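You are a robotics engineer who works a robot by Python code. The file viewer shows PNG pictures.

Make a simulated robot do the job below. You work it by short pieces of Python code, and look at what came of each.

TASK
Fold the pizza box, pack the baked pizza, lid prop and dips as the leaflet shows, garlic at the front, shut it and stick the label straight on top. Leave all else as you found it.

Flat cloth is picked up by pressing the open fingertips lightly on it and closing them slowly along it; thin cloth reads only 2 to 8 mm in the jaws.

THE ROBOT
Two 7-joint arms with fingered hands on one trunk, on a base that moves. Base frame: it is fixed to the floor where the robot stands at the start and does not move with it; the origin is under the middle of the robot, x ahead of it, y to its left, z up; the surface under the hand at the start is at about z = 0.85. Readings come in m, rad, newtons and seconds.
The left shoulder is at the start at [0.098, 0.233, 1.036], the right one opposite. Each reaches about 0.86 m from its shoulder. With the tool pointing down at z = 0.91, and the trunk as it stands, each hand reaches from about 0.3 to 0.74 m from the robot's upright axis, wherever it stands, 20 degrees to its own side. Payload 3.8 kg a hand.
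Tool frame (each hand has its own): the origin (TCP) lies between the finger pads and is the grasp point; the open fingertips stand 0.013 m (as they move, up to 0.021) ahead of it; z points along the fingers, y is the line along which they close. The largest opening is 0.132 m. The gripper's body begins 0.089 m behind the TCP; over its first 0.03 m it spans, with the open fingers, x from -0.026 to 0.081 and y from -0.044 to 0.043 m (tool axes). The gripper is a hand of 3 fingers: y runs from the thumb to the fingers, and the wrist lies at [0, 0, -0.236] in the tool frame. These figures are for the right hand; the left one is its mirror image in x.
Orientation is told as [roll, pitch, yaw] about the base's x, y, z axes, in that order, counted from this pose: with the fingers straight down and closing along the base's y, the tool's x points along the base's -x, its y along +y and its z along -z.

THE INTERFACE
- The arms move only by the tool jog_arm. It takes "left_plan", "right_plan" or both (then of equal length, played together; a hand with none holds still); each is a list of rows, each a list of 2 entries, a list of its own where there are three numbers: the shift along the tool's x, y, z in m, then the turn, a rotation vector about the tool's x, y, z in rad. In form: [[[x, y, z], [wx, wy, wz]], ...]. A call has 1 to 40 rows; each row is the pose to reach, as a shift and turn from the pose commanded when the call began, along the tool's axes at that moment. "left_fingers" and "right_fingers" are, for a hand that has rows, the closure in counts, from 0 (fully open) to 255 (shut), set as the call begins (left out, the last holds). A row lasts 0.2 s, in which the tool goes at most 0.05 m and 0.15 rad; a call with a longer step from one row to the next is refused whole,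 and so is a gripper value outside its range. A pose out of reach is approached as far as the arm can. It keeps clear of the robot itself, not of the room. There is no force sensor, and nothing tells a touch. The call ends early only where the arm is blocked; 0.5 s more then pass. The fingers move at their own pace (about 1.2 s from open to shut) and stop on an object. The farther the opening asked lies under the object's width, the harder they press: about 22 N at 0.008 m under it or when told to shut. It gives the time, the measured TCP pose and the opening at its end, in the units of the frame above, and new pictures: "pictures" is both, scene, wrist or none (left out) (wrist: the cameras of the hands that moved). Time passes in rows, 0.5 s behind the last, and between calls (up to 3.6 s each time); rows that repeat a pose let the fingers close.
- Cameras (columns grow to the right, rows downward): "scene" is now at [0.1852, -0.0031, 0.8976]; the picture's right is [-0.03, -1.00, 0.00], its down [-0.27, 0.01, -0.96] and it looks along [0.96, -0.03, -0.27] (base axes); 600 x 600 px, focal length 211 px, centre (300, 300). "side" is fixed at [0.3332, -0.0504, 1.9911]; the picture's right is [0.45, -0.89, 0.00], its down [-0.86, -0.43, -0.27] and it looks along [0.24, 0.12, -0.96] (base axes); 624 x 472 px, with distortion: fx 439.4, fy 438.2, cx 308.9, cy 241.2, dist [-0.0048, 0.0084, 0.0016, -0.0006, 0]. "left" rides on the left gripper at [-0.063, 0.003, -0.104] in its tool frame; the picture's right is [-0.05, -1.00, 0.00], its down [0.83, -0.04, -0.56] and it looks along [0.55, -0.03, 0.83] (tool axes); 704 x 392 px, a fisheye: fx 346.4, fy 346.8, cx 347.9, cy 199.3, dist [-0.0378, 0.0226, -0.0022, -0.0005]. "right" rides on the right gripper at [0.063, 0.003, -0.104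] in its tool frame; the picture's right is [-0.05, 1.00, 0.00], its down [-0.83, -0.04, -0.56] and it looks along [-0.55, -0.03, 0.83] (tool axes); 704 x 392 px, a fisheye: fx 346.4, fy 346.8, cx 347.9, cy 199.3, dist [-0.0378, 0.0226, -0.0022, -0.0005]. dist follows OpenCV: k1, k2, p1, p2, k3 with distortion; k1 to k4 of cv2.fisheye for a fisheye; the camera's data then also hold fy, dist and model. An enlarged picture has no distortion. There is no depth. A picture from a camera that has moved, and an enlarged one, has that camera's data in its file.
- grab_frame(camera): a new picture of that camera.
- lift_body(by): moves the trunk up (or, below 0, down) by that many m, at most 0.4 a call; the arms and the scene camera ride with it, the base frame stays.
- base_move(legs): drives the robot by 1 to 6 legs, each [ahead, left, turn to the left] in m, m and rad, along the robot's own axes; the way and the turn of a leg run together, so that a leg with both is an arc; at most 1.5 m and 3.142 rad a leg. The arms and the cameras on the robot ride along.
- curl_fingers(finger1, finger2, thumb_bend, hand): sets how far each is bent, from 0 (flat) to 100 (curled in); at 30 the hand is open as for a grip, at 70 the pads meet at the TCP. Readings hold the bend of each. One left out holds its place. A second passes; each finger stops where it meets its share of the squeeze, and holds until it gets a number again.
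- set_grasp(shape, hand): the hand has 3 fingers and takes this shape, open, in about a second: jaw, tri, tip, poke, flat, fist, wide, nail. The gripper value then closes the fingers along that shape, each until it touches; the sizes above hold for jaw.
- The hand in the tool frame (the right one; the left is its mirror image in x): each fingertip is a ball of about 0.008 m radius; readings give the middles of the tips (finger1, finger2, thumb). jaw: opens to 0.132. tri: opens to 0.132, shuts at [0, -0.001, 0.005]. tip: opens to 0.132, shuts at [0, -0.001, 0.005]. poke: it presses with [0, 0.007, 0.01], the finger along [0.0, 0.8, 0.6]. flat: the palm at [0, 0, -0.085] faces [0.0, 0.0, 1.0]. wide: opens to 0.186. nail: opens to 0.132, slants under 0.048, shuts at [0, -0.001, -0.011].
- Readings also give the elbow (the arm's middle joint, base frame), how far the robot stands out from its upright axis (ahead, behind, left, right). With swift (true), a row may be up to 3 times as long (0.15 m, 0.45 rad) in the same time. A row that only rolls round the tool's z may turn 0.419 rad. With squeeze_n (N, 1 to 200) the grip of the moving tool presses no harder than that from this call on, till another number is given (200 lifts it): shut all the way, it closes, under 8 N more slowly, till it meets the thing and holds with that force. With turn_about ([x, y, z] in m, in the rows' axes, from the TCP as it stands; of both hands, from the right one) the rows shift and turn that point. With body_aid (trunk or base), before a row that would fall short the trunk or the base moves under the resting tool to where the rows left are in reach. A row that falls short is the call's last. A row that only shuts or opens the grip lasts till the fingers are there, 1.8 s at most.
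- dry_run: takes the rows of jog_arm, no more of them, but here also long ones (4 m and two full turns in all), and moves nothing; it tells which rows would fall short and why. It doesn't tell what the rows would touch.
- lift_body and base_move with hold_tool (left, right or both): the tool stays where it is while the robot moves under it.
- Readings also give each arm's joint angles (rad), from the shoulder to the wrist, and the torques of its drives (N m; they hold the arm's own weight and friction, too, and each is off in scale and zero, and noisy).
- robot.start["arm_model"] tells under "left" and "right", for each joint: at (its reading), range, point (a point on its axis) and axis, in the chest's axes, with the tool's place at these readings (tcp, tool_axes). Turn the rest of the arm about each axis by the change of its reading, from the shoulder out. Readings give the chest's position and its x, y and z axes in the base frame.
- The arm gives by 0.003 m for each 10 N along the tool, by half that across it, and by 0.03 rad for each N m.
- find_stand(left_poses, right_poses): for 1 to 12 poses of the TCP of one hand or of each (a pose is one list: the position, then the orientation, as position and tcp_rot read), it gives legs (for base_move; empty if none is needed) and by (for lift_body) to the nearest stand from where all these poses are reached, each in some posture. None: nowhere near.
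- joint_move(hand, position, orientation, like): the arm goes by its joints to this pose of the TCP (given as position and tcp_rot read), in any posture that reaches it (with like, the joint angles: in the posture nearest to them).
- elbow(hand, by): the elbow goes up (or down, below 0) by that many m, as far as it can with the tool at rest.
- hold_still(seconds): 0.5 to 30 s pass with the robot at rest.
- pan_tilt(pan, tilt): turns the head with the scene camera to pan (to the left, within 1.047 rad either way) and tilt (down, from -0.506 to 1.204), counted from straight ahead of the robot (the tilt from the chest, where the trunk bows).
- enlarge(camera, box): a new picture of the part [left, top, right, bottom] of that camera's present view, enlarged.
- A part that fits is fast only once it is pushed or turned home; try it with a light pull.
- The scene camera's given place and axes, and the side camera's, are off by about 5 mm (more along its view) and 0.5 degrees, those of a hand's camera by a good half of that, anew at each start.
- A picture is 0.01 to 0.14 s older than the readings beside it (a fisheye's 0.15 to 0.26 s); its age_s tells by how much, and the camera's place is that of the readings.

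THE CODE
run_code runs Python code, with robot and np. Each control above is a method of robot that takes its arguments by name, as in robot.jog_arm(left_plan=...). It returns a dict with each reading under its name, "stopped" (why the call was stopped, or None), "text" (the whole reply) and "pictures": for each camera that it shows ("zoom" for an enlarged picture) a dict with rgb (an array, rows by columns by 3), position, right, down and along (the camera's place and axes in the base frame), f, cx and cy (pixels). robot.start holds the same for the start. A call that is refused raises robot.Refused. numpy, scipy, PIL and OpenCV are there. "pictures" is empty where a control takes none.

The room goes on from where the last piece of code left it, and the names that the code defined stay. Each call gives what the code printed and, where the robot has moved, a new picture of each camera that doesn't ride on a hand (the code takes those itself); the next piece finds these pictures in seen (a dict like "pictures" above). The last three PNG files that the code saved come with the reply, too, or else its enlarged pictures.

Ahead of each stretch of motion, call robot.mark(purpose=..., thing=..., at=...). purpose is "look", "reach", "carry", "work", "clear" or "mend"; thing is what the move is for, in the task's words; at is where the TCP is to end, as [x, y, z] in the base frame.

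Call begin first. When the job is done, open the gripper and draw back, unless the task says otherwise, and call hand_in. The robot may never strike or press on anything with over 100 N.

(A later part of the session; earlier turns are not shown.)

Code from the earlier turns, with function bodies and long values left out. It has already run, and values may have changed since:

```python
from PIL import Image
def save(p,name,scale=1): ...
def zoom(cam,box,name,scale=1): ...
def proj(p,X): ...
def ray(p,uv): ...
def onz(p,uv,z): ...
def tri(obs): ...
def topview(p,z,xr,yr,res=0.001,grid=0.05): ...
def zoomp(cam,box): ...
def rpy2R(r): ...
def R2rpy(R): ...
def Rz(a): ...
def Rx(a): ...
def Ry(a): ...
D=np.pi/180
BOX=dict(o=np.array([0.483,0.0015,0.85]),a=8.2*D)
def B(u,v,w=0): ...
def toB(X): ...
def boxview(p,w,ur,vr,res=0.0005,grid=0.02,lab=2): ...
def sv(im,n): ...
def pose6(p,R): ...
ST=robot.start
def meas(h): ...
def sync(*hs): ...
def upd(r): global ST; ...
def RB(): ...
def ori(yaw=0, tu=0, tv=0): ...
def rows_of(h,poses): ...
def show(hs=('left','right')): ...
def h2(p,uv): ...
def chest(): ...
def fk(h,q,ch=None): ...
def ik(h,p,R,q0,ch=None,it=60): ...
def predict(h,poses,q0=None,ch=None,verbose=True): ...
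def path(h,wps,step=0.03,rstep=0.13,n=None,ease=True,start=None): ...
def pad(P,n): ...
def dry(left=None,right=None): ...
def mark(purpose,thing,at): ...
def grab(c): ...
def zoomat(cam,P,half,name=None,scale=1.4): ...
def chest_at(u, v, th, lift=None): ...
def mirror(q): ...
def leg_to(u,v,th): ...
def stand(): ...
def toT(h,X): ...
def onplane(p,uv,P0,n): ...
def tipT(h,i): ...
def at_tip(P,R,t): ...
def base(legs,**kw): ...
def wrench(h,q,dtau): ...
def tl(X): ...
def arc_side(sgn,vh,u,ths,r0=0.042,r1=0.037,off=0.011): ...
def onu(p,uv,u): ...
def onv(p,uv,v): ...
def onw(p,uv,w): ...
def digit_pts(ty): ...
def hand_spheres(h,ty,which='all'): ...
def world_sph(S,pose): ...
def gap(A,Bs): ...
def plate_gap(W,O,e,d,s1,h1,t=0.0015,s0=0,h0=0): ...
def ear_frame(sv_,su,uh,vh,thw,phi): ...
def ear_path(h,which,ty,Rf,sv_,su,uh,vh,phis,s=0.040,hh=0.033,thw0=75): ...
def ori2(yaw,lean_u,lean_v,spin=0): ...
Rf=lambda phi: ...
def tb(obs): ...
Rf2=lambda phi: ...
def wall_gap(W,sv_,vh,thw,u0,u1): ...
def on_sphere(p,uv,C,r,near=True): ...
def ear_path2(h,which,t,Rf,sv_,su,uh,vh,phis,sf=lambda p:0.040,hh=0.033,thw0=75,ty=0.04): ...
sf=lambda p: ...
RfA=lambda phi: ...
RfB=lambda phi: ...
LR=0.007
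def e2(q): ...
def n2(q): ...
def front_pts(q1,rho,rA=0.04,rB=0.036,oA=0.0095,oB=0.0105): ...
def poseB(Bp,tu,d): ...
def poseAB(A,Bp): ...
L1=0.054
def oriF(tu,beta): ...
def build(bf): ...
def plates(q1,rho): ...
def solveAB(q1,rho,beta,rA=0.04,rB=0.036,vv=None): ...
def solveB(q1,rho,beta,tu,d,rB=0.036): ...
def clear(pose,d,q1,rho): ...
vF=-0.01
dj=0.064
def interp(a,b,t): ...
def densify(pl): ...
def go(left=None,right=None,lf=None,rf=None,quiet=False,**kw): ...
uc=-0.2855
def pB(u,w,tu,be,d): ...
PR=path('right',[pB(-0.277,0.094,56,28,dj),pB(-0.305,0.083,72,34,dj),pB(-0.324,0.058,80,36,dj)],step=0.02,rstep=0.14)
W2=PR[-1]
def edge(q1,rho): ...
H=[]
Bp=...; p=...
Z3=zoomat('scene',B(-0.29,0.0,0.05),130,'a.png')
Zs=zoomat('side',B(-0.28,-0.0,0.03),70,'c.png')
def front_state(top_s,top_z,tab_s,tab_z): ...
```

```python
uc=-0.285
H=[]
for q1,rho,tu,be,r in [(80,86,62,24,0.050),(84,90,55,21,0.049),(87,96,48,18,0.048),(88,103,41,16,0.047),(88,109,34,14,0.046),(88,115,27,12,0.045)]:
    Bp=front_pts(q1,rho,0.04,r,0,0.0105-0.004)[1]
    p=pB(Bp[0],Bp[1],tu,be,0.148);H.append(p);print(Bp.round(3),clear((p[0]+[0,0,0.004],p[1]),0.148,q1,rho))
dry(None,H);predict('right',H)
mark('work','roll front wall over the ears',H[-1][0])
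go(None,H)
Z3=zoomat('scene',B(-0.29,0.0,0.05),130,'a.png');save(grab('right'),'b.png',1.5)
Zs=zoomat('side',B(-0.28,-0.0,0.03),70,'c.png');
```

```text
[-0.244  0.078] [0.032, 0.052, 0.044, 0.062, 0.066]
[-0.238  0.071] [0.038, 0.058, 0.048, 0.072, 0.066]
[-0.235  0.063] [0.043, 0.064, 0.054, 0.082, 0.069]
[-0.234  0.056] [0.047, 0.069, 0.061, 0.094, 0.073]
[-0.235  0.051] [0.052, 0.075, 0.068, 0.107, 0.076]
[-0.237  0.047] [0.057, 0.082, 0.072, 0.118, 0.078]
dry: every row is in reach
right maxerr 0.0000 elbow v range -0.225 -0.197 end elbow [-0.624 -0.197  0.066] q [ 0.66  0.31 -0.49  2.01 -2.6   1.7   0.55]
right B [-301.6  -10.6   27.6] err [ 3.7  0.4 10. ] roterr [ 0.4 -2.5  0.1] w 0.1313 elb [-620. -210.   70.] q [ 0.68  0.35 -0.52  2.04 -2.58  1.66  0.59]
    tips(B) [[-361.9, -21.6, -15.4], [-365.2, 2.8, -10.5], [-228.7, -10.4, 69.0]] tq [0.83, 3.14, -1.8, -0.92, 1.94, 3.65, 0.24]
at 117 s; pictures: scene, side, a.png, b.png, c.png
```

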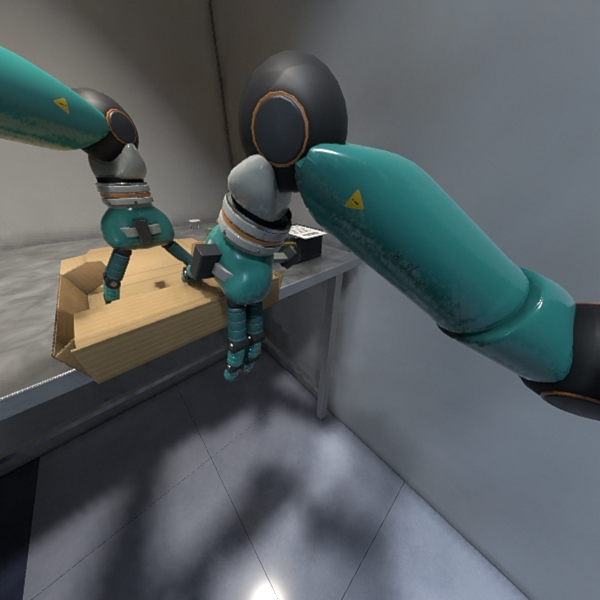

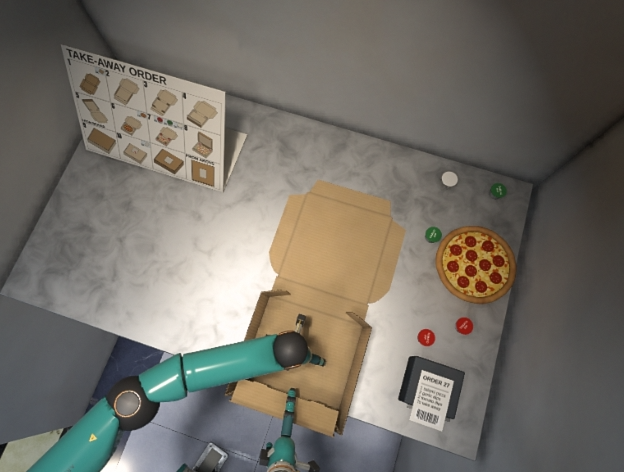

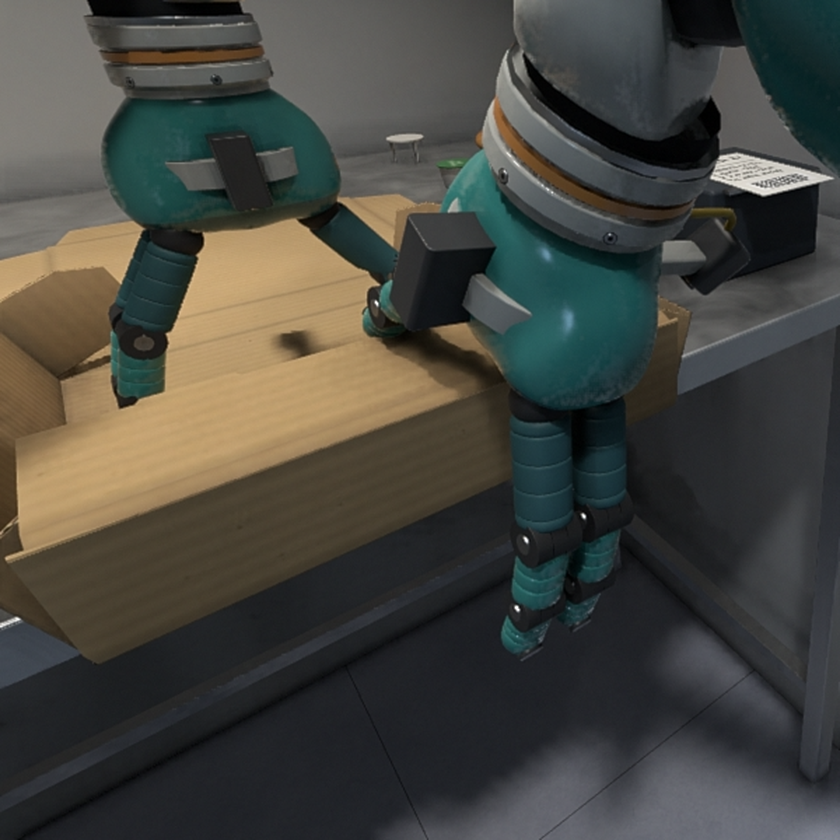

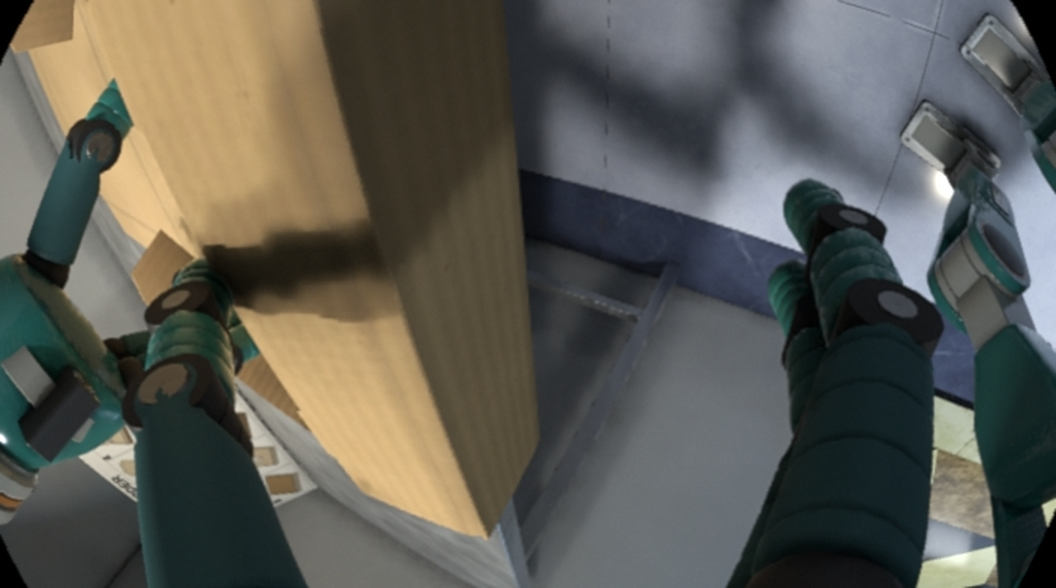

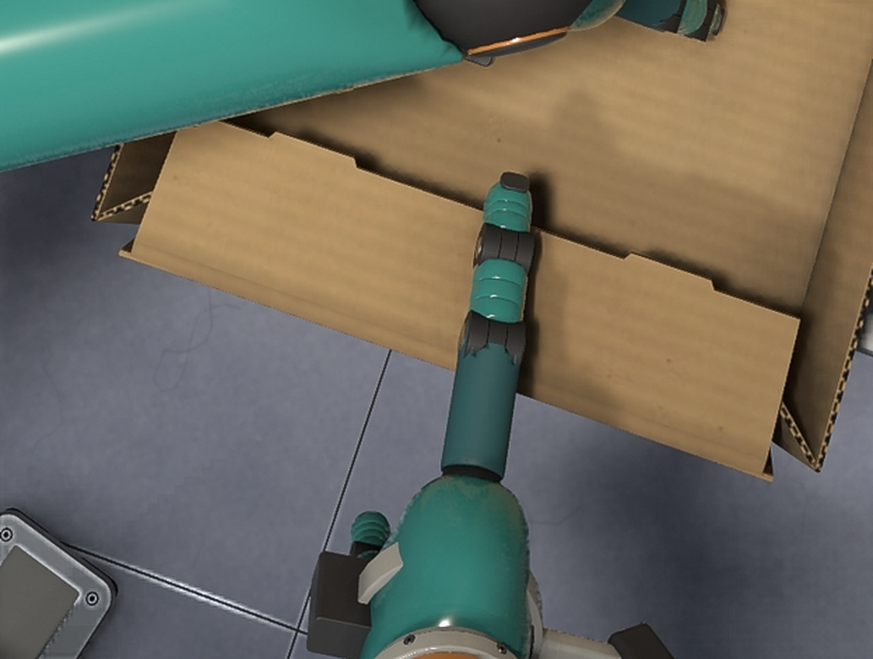

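```python
SLo=hand_spheres('left',0.074);SRo=world_sph(hand_spheres('right',0.074),meas('right'))
fT=np.array([0,0.074,0.005]);thT=np.array([0,-0.0745,0.0045])
uT=-0.155
R1_=ori(0,0,-3)
PL=path('left',[(B(-0.142,0.022,0.05),ori(0)),at_tip(B(-0.15,0.125,0.078),R1_,fT),at_tip(B(uT,0.155,0.066),R1_,fT),at_tip(B(uT,0.155,0.036),R1_,fT)],step=0.025)
PL2=[at_tip(B(uT,v,0.036),R1_,fT) for v in (0.146,0.138,0.132,0.128,0.127)]
print([round(gap(world_sph(SLo,p),SRo),3) for p in PL+PL2]);print([round(wall_gap(world_sph(SLo,p),1,0.124,78,-0.285,-0.02),3) for p in PL+PL2])
dry(PL+PL2)
R2_=ori(0,3,-11)
test=[at_tip(B(-0.15,-0.168,0.042),R2_,thT),at_tip(B(-0.15,-0.14,0.036),R2_,thT)]
dry(test);print([round(gap(world_sph(SLo,p),SRo),3) for p in test]);predict('left',test);
```

```text
[0.075, 0.078, 0.077, 0.073, 0.068, 0.064, 0.061, 0.061, 0.059, 0.058, 0.058, 0.058, 0.058]
[0.024, 0.026, 0.026, 0.021, 0.016, 0.016, 0.011, 0.007, -0.001, -0.008, -0.009, -0.006, -0.005]
dry: every row is in reach
dry: every row is in reach
[0.051, 0.05]
left maxerr 0.0002 elbow v range 0.156 0.221 end elbow [-0.334  0.221  0.298] q [ 1.61  0.24 -1.32  0.66 -1.57  1.25 -0.52]
at 117 s; pictures: scene, side
```

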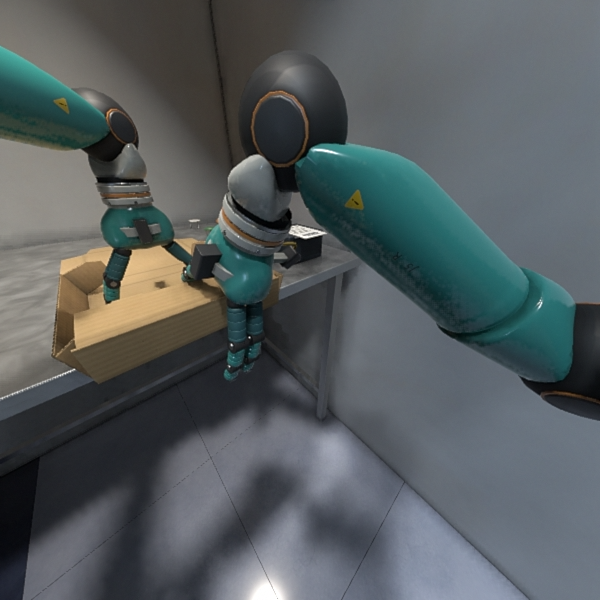

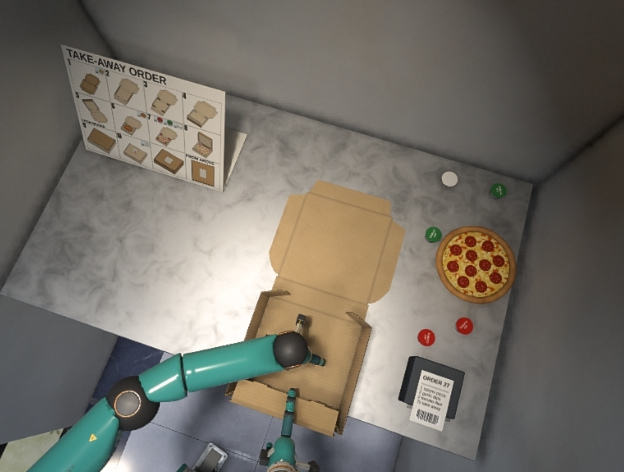

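```python
PL2=[at_tip(B(uT,v,0.036),R1_,fT) for v in (0.147,0.141,0.137,0.135)]
mark('work','hold left side wall upright',PL2[-1][0])
go(PL+PL2);show(['right'])
Z3=zoomat('scene',B(-0.27,0.05,0.05),130,'a.png');save(grab('left'),'b.png',1.5)
Zs=zoomat('side',B(-0.28,-0.0,0.03),70,'c.png');
```

```text
left B [-156.4   60.8   46.5] err [-1.4 -0.5  1.6] roterr [-0.  -0.1 -0.1] w 0.1315 elb [-295.  338.  321.] q [ 1.57  0.62 -1.34  1.17 -1.57  1.4  -0.39]
    tips(B) [[-144.0, 133.8, 37.7], [-169.0, 134.3, 36.6], [-156.3, -14.6, 46.6]] tq [19.36, 5.0, 3.93, 3.03, -0.41, -0.21, -0.15]
right B [-305.7  -11.8   18.2] err [-0.4 -0.8  0.6] roterr [ 0. -0. -0.] w 0.1305 elb [-620. -210.   73.] q [ 0.68  0.35 -0.52  2.02 -2.57  1.69  0.59]
    tips(B) [[-367.9, -22.9, -22.1], [-370.9, 1.5, -17.2], [-237.6, -11.2, 48.5]] tq [10.25, 0.85, 3.78, 3.64, -0.1, -0.46, 0.01]
at 120 s; pictures: scene, side, a.png, b.png, c.png
```

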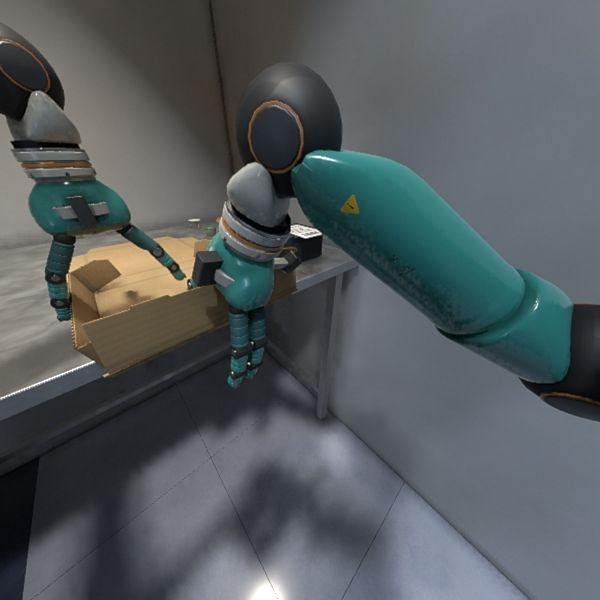

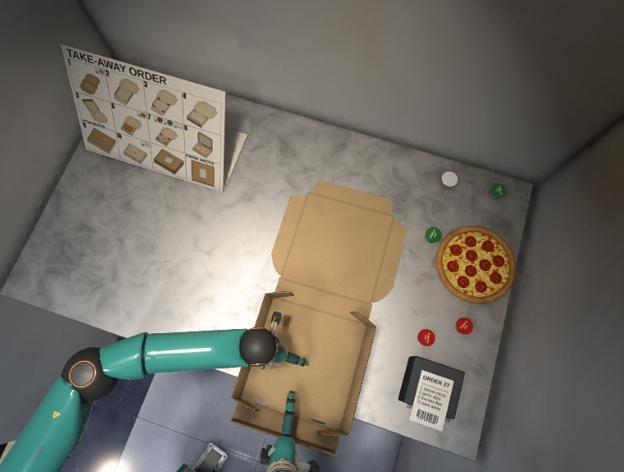

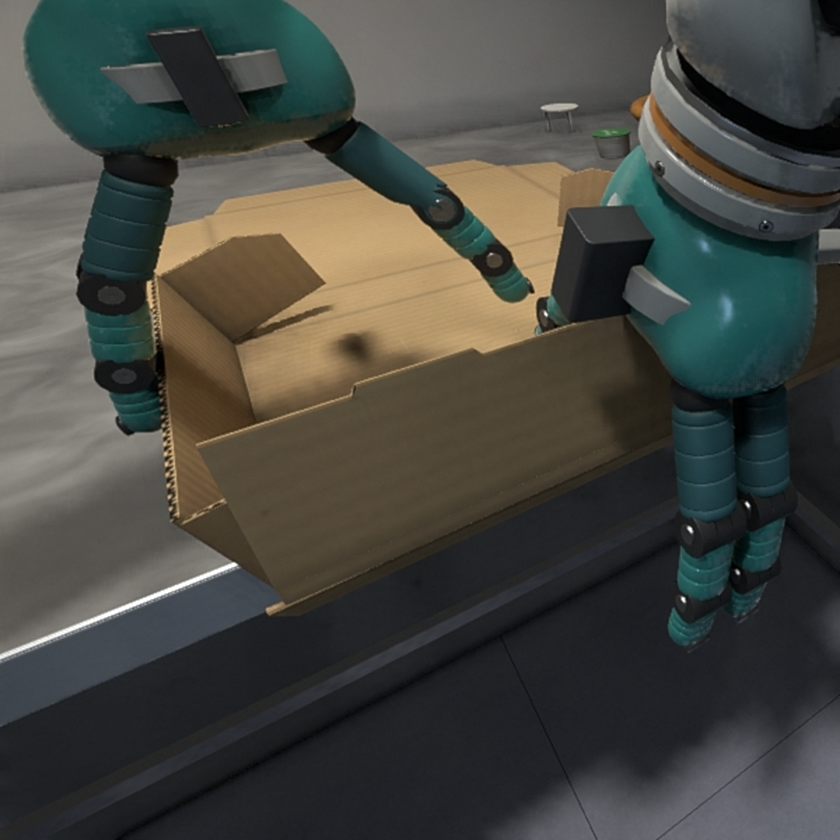

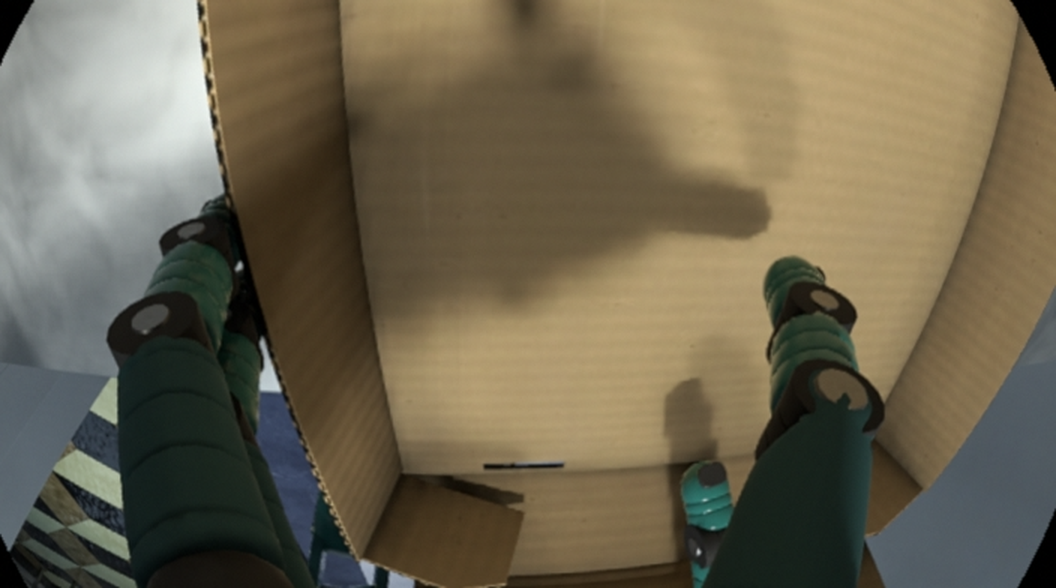

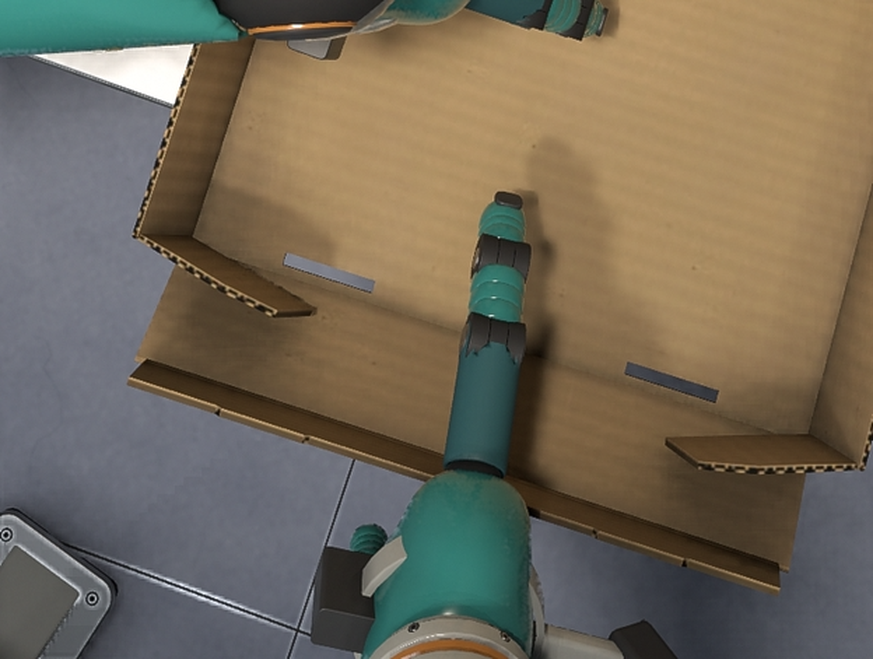

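```python
sv(boxview(zoomp('side',[180,220,420,470]),0.002,(-0.40,0.10),(-0.25,0.25),res=0.0005,grid=0.02),'a.png')
sv(boxview(grab('left'),0.002,(-0.34,-0.04),(-0.2,0.2),res=0.0004,grid=0.01),'b.png')
save(grab('right'),'c.png',1.5)
```

```text
at 120 s; pictures: a.png, b.png, c.png
```

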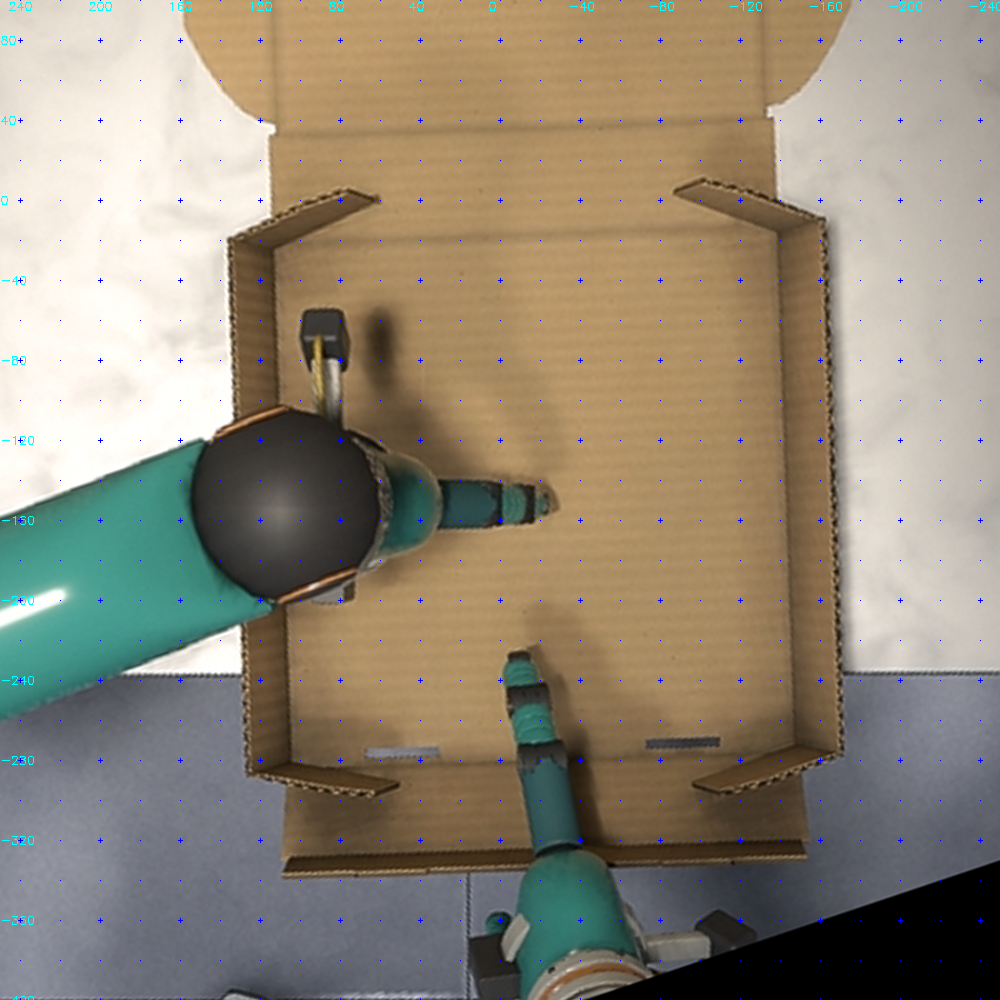

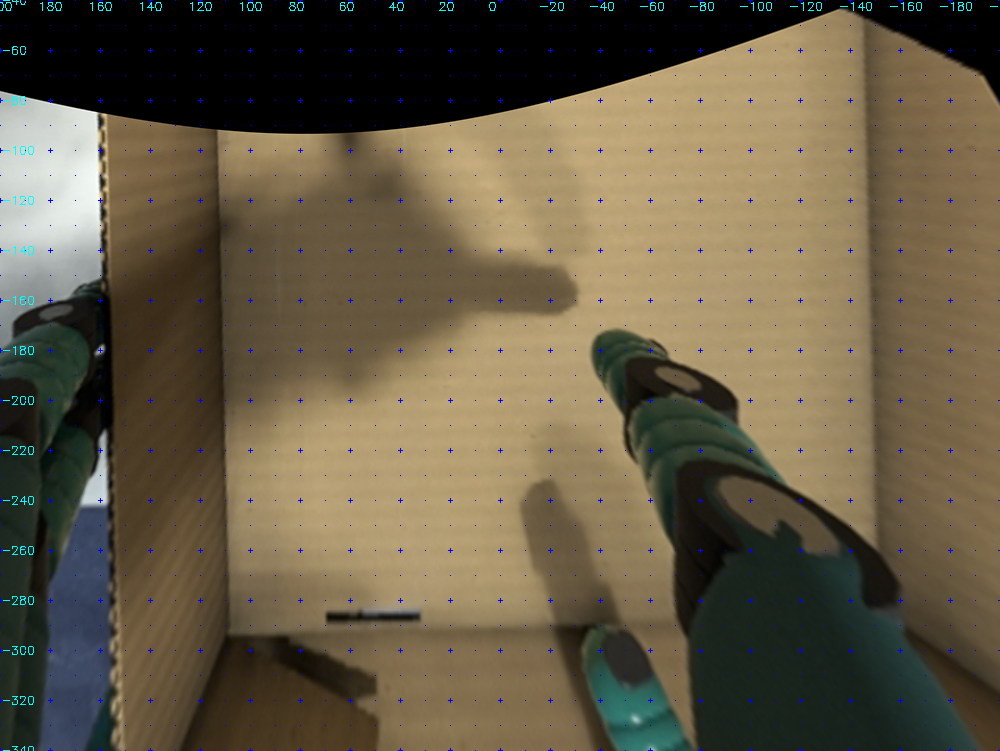

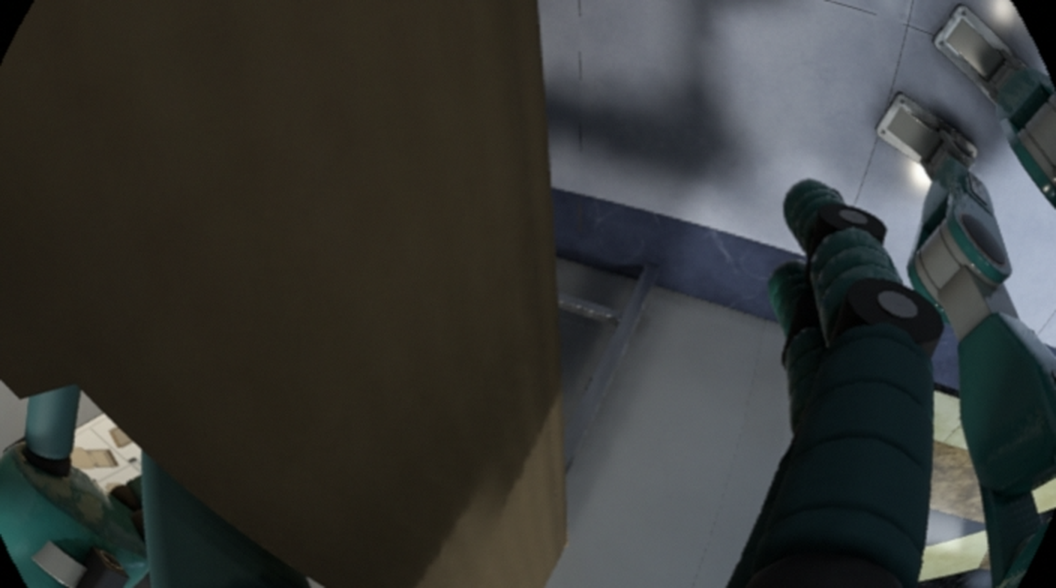

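```python
TAB=dict(o=BOX['o'].copy(),a=BOX['a'])
def T(u,v,w=0): return TAB['o']+Rz(TAB['a'])@np.array([u,v,w])
def toTab(X): return Rz(-TAB['a'])@(np.array(X)-TAB['o'])
def setframe(cu,cv,yaw,at=(0,0)):
    BOX['a']=TAB['a']+yaw*D;BOX['o']=T(cu,cv)-Rz(BOX['a'])@np.array([at[0],at[1],0])
setframe(-0.151,-0.016,1.9,(-0.152,-0.005));uc=-0.2855
def pg(p,ty,q1,rho): return round(min(plate_gap(world_sph(hand_spheres('right',ty),p),*pl) for pl in plates(q1,rho)),3)
PRa=path('right',[pB(-0.262,0.108,32,14,0.148),pB(-0.335,0.135,48,22,0.148)],step=0.025)
PRb=path('right',[pB(-0.385,0.10,66,32,dj),pB(-0.362,0.078,82,40,dj),pB(-0.345,0.076,84,40,dj)],step=0.022,rstep=0.12,start=PRa[-1])
print([pg(p,0.074,45,45) for p in PRa]);print([pg(p,np.interp(i,[0,3],[0.074,0.032]),45,45) for i,p in enumerate(PRb)],[pg(p,0.032,45,45) for p in PRb])
R2_=ori(0,3,-11);hv=-0.132
HL0=at_tip(B(-0.145,hv-0.041,0.043),R2_,thT)
PL=path('left',[at_tip(B(-0.155,0.150,0.05),R1_,fT),at_tip(B(-0.152,0.135,0.085),R1_,fT),at_tip(B(-0.147,-0.12,0.10),ori(0,2,-8),thT),at_tip(B(-0.145,hv-0.043,0.085),R2_,thT),HL0],n=len(PRa)+len(PRb))
print('fingers',toB(HL0[0]+HL0[1]@fT))
print([round(min(wall_gap(world_sph(SLo,p),-1,hv,66,-0.285,-0.02),wall_gap(world_sph(SLo,p),1,0.122,74,-0.285,-0.02)),3) for p in PL])
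print([round(gap(world_sph(SLo,a),world_sph(hand_spheres('right',0.074),b)),3) for a,b in zip(PL,PRa+PRb)])
dry(PL,PRa+PRb);o=predict('right',PRa+PRb);predict('left',PL);
```

```text
[0.016, 0.032, 0.041, 0.035, 0.028, 0.029]
[0.035, 0.037, 0.042, 0.048, 0.043, 0.032, 0.021, 0.007] [0.036, 0.042, 0.046, 0.048, 0.043, 0.032, 0.021, 0.007]
fingers [-0.14497383 -0.02732364  0.01417472]
[0.003, 0.01, 0.023, 0.025, 0.033, 0.05, 0.073, 0.056, 0.044, 0.036, 0.034, 0.026, 0.015, 0.006]
[0.061, 0.07, 0.083, 0.106, 0.133, 0.146, 0.152, 0.159, 0.168, 0.176, 0.178, 0.171, 0.16, 0.144]
dry: left hand would fall short: row 10, 11, 12, 13, 14 (row 10: the arm is stretched; short by 0.007 m and 0.0 rad; the last pose is in reach with the trunk moved by -0.15 m; with body_aid the robot looks for a place from which the rows are in reach)
right maxerr 0.0019 elbow v range -0.216 -0.018 end elbow [-0.793 -0.033  0.002] q [ 0.04 -0.06  0.12  2.   -1.82  1.22 -1.14]
left maxerr 0.0136 elbow v range 0.174 0.358 end elbow [-0.364  0.179  0.304] q [ 1.71 -0.05 -1.39  0.11 -1.4   1.25 -0.74]
at 120 s; pictures: scene, side
```

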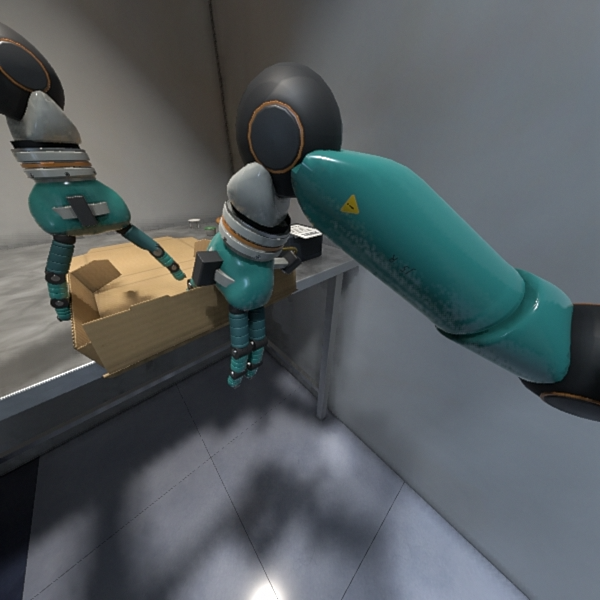

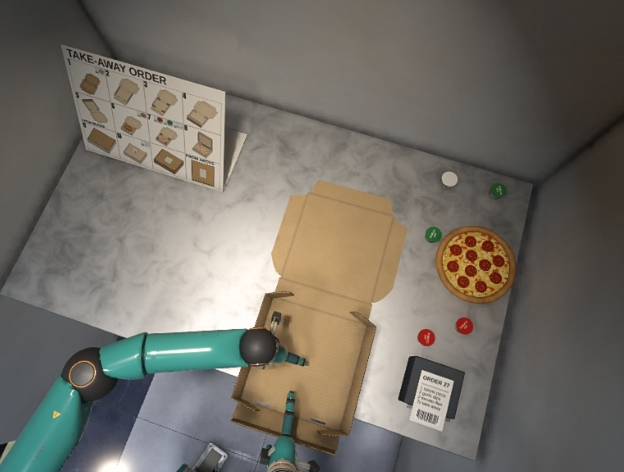

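```python
def chest_at(u,v,th,lift=None):
    c,C=chest();x,y,hd=ST['robot x, y, heading']
    cl=Rz(-hd)@(c-np.array([x,y,0]));Cl=Rz(-hd)@C
    P=T(u,v);a=TAB['a']+th*D
    return np.array([P[0],P[1],0])+Rz(a)@cl,Rz(a)@Cl
def leg_to(u,v,th):
    x,y,hd=ST['robot x, y, heading'];P=T(u,v);d=(Rz(-hd)@np.array([P[0]-x,P[1]-y,0]))[:2];t=TAB['a']+th*D-hd
    if abs(t)>1e-4:
        V=np.array([[np.sin(t),-(1-np.cos(t))],[1-np.cos(t),np.sin(t)]])/t;d=np.linalg.solve(V,d)
    return [float(d[0]),float(d[1]),float(t)]
def stand():
    x,y,hd=ST['robot x, y, heading'];print('stand',np.round(toTab([x,y,0.85])[:2],3),round((hd-TAB['a'])/D,1),'out',ST['stands out'])
def ride(pose,st):
    x,y,hd=ST['robot x, y, heading'];P=T(st[0],st[1]);dR=Rz(TAB['a']+st[2]*D-hd)
    return (np.array([P[0],P[1],0])+dR@(pose[0]-np.array([x,y,0])),dR@pose[1])
def arm_sph(h,q,ch=None):
    pts=fk(h,q,ch)[2];S=[]
    for a,b,r in [(pts[1],pts[3],0.055),(pts[3],pts[5],0.048)]:
        S+=[[*toB(a+(b-a)*t),r] for t in np.linspace(0,1,9)]
    return np.array(S)
st=(-0.685,0.135,-28);ch=chest_at(*st)
vF=-0.015
HL0=at_tip(B(-0.10,hv-0.041,0.043),R2_,thT);HL=HL0
oL=predict('left',[HL0],ch=ch)
PRa=path('right',[at_tip(B(-0.262,0.005,0.108),oriF(32,-16),thT),at_tip(B(-0.345,0.035,0.135),Rz(10*D)@oriF(48,-32),thT)],step=0.025)
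oa=predict('right',PRa);s0=ride(PRa[-1],st);print(toB(s0[0]+s0[1]@thT))
PRb=path('right',[pB(-0.385,0.10,66,38,dj),pB(-0.362,0.078,82,42,dj),pB(-0.345,0.076,84,42,dj)],step=0.022,rstep=0.12,start=s0)
F2=[]
for q1,rho,be in [(55,52,41),(64,54,39),(73,57,36),(81,60,33),(89,64,30),(89,76,27),(89,90,24),(89,105,21),(89,120,18),(89,135,15)]:
    p,d,tu,oA,oB=solveAB(q1,rho,be);F2.append(p);print(q1,rho,'d',round(d,4),'tu',round(tu),clear(p,d,q1,rho))
o=predict('right',PRb+F2,q0=oa[-1][0],ch=ch);print(np.round([np.r_[x[0],x[2]] for x in o[::2]],2))
print([round(gap(arm_sph('right',x[0],ch),arm_sph('left',oL[0][0],ch)),3) for x in o])
```

```text
left maxerr 0.0000 elbow v range 0.21 0.21 end elbow [-0.247  0.21   0.302] q [ 1.56  0.47 -1.31  0.83 -1.59  1.25 -0.37]
right maxerr 0.0000 elbow v range -0.214 -0.187 end elbow [-0.751 -0.214  0.046] q [ 0.33  0.5  -0.26  2.35 -2.08  1.35  0.11]
[-0.34239964 -0.04671463  0.135     ]
55 52 d 0.0661 tu 87 [0.026, 0.06, 0.0, 0.067, 0.174]
64 54 d 0.066 tu 77 [0.03, 0.057, 0.0, 0.065, 0.158]
73 57 d 0.0657 tu 67 [0.034, 0.055, 0.0, 0.062, 0.143]
81 60 d 0.0654 tu 57 [0.039, 0.056, 0.0, 0.06, 0.128]
89 64 d 0.0649 tu 47 [0.044, 0.057, 0.0, 0.056, 0.108]
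89 76 d 0.0637 tu 39 [0.046, 0.061, 0.0, 0.056, 0.099]
89 90 d 0.0614 tu 31 [0.048, 0.064, 0.0, 0.056, 0.092]
89 105 d 0.058 tu 21 [0.05, 0.068, -0.0, 0.057, 0.087]
89 120 d 0.0539 tu 11 [0.052, 0.072, -0.0, 0.057, 0.087]
89 135 d 0.0493 tu 0 [0.055, 0.076, 0.0, 0.057, 0.06]
right maxerr 0.0002 elbow v range -0.208 -0.156 end elbow [-0.529 -0.172  0.156] q [ 1.11  0.14 -0.54  1.41 -2.19  1.93  0.52]
[[ 0.26  0.49 -0.27  2.37 -2.09  1.26  0.01 -0.8  -0.21  0.04]
 [ 0.12  0.46 -0.3   2.33 -2.01  1.04 -0.3  -0.84 -0.18  0.03]
 [ 0.09  0.44 -0.34  2.13 -1.72  0.84 -0.82 -0.85 -0.17  0.03]
 [ 0.15  0.37 -0.34  1.97 -1.57  0.81 -1.09 -0.82 -0.16  0.02]
 [ 0.28  0.38 -0.39  1.99 -1.82  0.8  -0.7  -0.78 -0.18  0.03]
 [ 0.47  0.35 -0.41  2.05 -2.2   1.11 -0.06 -0.72 -0.19  0.04]
 [ 0.68  0.3  -0.45  1.98 -2.3   1.43  0.26 -0.65 -0.2   0.07]
 [ 0.89  0.24 -0.49  1.78 -2.27  1.71  0.45 -0.59 -0.2   0.11]
 [ 1.11  0.14 -0.54  1.41 -2.19  1.93  0.52 -0.53 -0.17  0.16]]
[0.358, 0.368, 0.371, 0.371, 0.371, 0.371, 0.37, 0.356, 0.33, 0.299, 0.268, 0.231, 0.206, 0.175, 0.139, 0.099, 0.056]
at 120 s; pictures: none, as the robot has not moved
```

```python
PL=path('left',[at_tip(B(-0.155,0.150,0.05),R1_,fT),at_tip(B(-0.145,0.11,0.095),ori(8,0,-6),fT)],n=len(PRa))
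print([pg(p,0.074,45,45) for p in PRa],toB(ride(PL[-1],st)[0]),[pg(ride(PRa[-1],st),0.074,45,45)])
dry(PL,PRa)
mark('mend','front wall',PRa[-1][0])
go(PL,PRa)
r=base([leg_to(*st)]);show()
sv(boxview(zoomp('side',[180,220,420,470]),0.002,(-0.40,0.10),(-0.25,0.25),res=0.0005,grid=0.02),'a.png')
```

```text
[0.014, 0.029, 0.039, 0.038, 0.032, 0.025, 0.025, 0.031] [-0.13480419 -0.08042976  0.10763244] [0.03]
dry: every row is in reach
left B [-134.    36.9  107.9] err [ 0.7 -0.8  0.3] roterr [-0.   0.1 -0.1] w 0.1315 elb [-290.  318.  346.] q [ 1.67  0.55 -1.29  0.98 -1.5   1.47 -0.31]
    tips(B) [[-132.0, 110.3, 95.2], [-156.9, 107.3, 94.5], [-123.3, -37.7, 111.8]] tq [19.78, 5.8, 3.55, 2.62, -0.33, -0.06, -0.18]
right B [-397.8   22.7   82.3] err [-1.3 -0.8  0.1] roterr [-0.2 -0.2 -0.2] w 0.1305 elb [-755. -234.   58.] q [ 0.35  0.58 -0.3   2.36 -2.07  1.27  0.14]
    tips(B) [[-436.8, 7.7, 20.1], [-450.7, 26.7, 28.9], [-346.6, 33.7, 135.5]] tq [6.36, 3.02, 3.51, 3.84, 0.1, -0.77, 0.0]
stopped: None
stand [-0.69   0.133] -28.1 out [0.672, 0.28, 0.341, 0.477]
left B [-134.1  -81.2  107.5] err [0. 0. 0.] roterr [0. 0. 0.] w 0.1315 elb [-239.  220.  346.] q [ 1.67  0.55 -1.29  0.98 -1.5   1.47 -0.31]
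    tips(B) [[-119.6, -9.2, 94.9], [-144.6, -7.9, 94.2], [-136.3, -156.5, 111.3]] tq [20.19, 5.3, 3.5, 2.68, -0.33, -0.01, -0.17]
right B [-396.2  -50.    81.4] err [0. 0. 0.] roterr [0. 0. 0.] w 0.1305 elb [-793. -242.   60.] q [ 0.34  0.58 -0.3   2.35 -2.07  1.27  0.15]
    tips(B) [[-437.4, -57.9, 19.3], [-447.9, -36.9, 28.2], [-343.8, -48.0, 134.4]] tq [6.69, 3.41, 3.86, 3.61, 0.24, -0.67, 0.03]
at 124 s; pictures: scene, side, a.png
```

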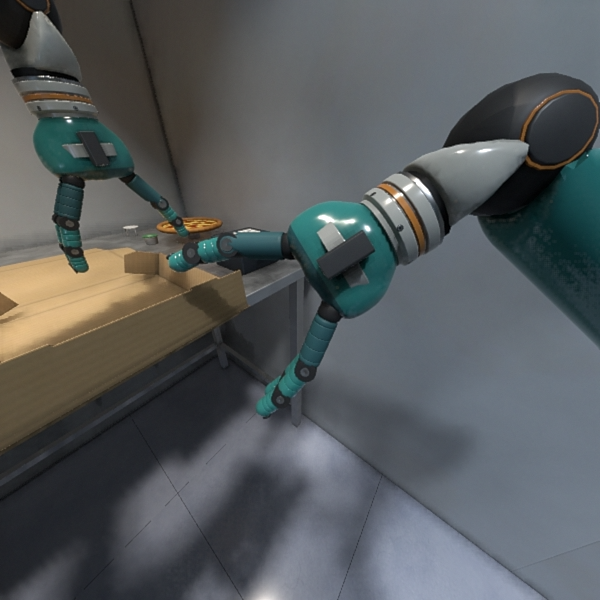

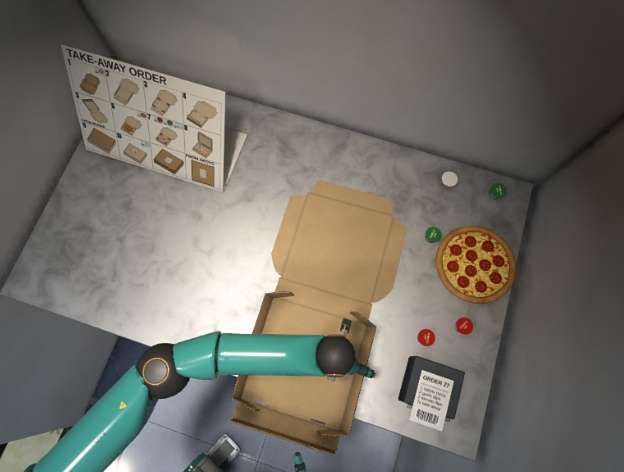

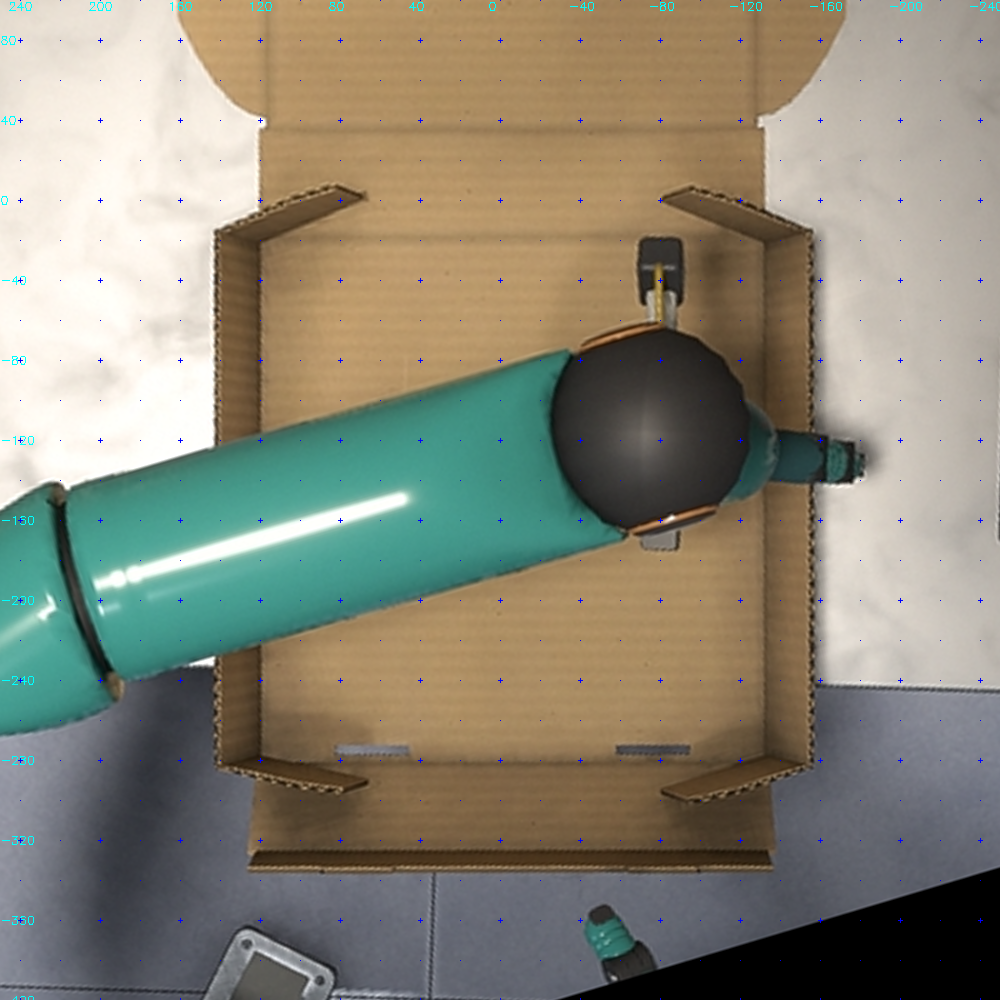

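```python
upd(robot.pan_tilt(pan=0.1,tilt=0.6))
hv=-0.1345
HL0=at_tip(B(-0.10,hv-0.037,0.043),R2_,thT)
HLp=(HL0[0]+np.array([0,0,-0.017]),HL0[1])
PRb=path('right',[pB(-0.385,0.10,66,38,dj),pB(-0.362,0.078,82,42,dj),pB(-0.345,0.076,84,42,dj)],step=0.022,rstep=0.12)
PL=path('left',[at_tip(B(-0.105,hv-0.039,0.085),R2_,thT),HL0,HLp],n=len(PRb))
print([round(wall_gap(world_sph(SLo,p),-1,hv,71,-0.285,-0.02),3) for p in PL]);print([pg(p,np.interp(i,[0,3],[0.074,0.032]),45,45) for i,p in enumerate(PRb)])
dry(PL,PRb)
mark('reach','pizza box right side wall and front wall',HL0[0])
go(PL,PRb,rf=164)
save(grab('left'),'b.png',1.5)
Z3=zoomat('scene',B(-0.2,-0.06,0.05),130,'a.png')
```

```text
[0.046, 0.04, 0.033, 0.02, 0.01, 0.003, -0.003]
[0.037, 0.04, 0.043, 0.045, 0.034, 0.022, 0.007]
dry: every row is in reach
left B [-102.3  -99.1   26.9] err [-2.  -1.6 10.7] roterr [ 2.2 -0.1 -0.5] w 0.1313 elb [-255.  200.  303.] q [ 1.57  0.43 -1.33  0.77 -1.59  1.27 -0.4 ]
    tips(B) [[-89.1, -27.3, 11.5], [-113.5, -27.5, 10.2], [-102.4, -174.1, 34.6]] tq [6.14, 1.63, -2.41, 2.67, 0.41, 0.81, 0.0]
right B [-353.7  -17.9   44.2] err [-1.7  0.5 -0.4] roterr [0.3 0.2 0.1] w 0.0441 elb [-825. -178.   26.] q [ 0.17  0.44 -0.4   1.97 -1.52  0.74 -1.09]
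    tips(B) [[-345.1, -22.9, 14.1], [-361.3, -6.3, 14.7], [-347.3, -16.1, 75.7]] tq [5.89, 2.47, 2.95, 5.37, 0.47, -0.45, 0.04]
at 128 s; pictures: scene, side, b.png, a.png
```

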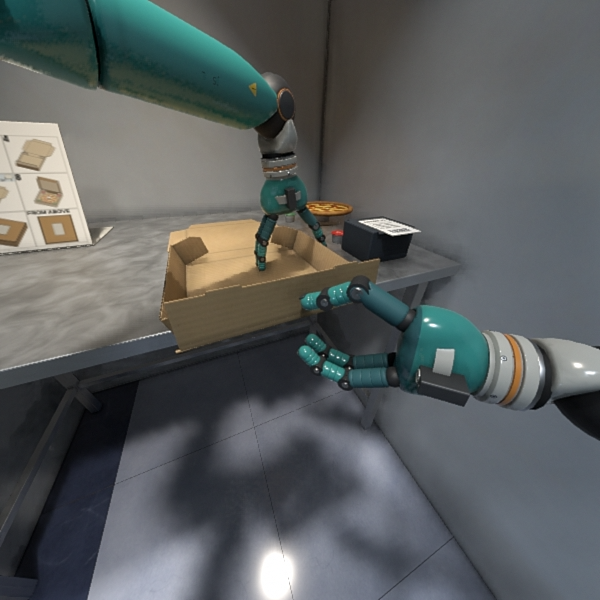

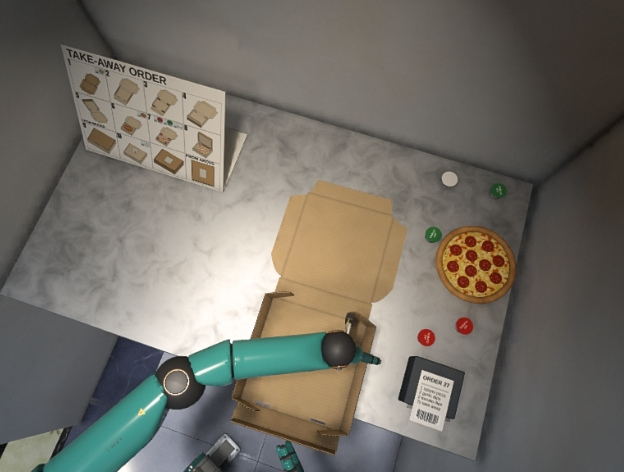

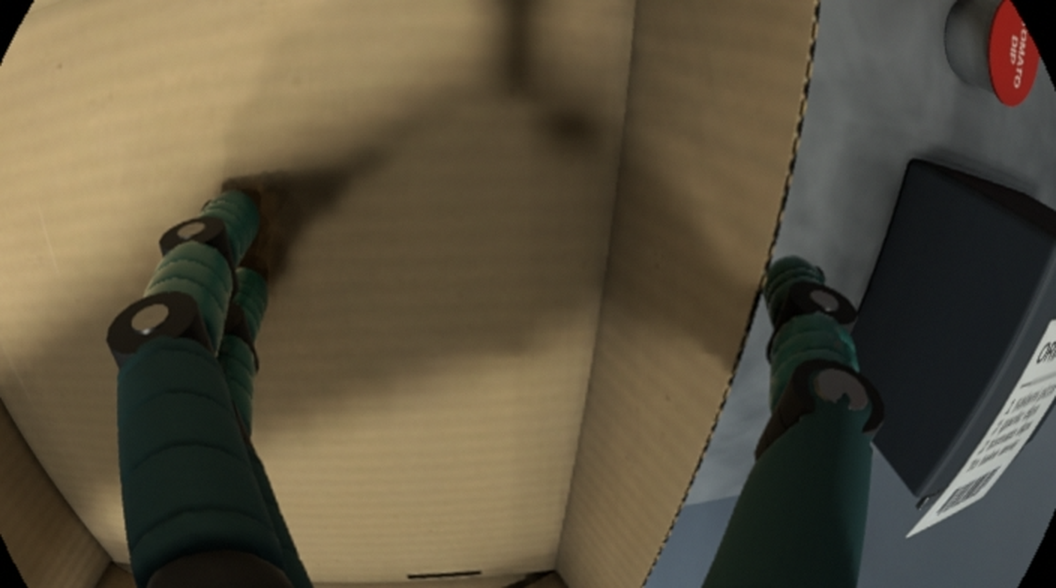

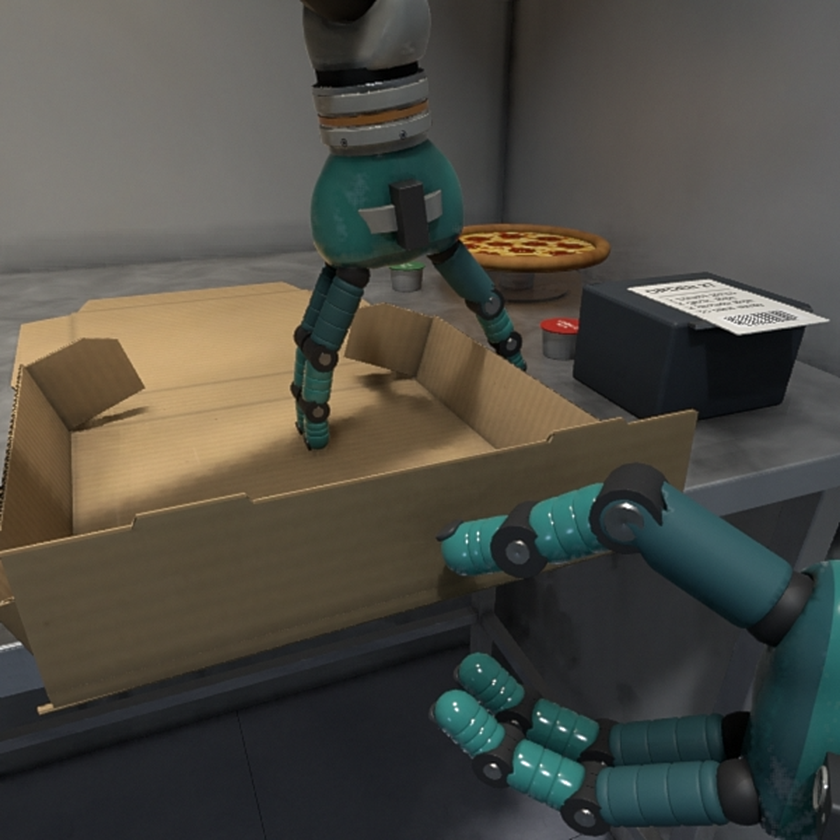

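```python
show()
z=zoomat('side',B(-0.16,0,0.02),130,'a.png')
z2=zoomat('scene',B(-0.22,0,0.03),70,'b.png')
p=grab('right'); save(p['rgb'],'c.png') if False else Image.fromarray(p['rgb']).save('c.png')
```

```text
left B [-102.3  -99.1   26.9] err [-2.  -1.6 10.7] roterr [ 2.2 -0.1 -0.5] w 0.1313 elb [-255.  200.  303.] q [ 1.57  0.43 -1.33  0.77 -1.59  1.27 -0.4 ]
    tips(B) [[-89.1, -27.3, 11.5], [-113.5, -27.5, 10.2], [-102.4, -174.1, 34.6]] tq [6.14, 1.63, -2.41, 2.67, 0.41, 0.81, 0.0]
right B [-353.7  -17.9   44.2] err [-1.7  0.5 -0.4] roterr [0.3 0.2 0.1] w 0.0441 elb [-825. -178.   26.] q [ 0.17  0.44 -0.4   1.97 -1.52  0.74 -1.09]
    tips(B) [[-345.1, -22.9, 14.1], [-361.3, -6.3, 14.7], [-347.3, -16.1, 75.7]] tq [5.89, 2.47, 2.95, 5.37, 0.47, -0.45, 0.04]
at 128 s; pictures: a.png, b.png, c.png
```

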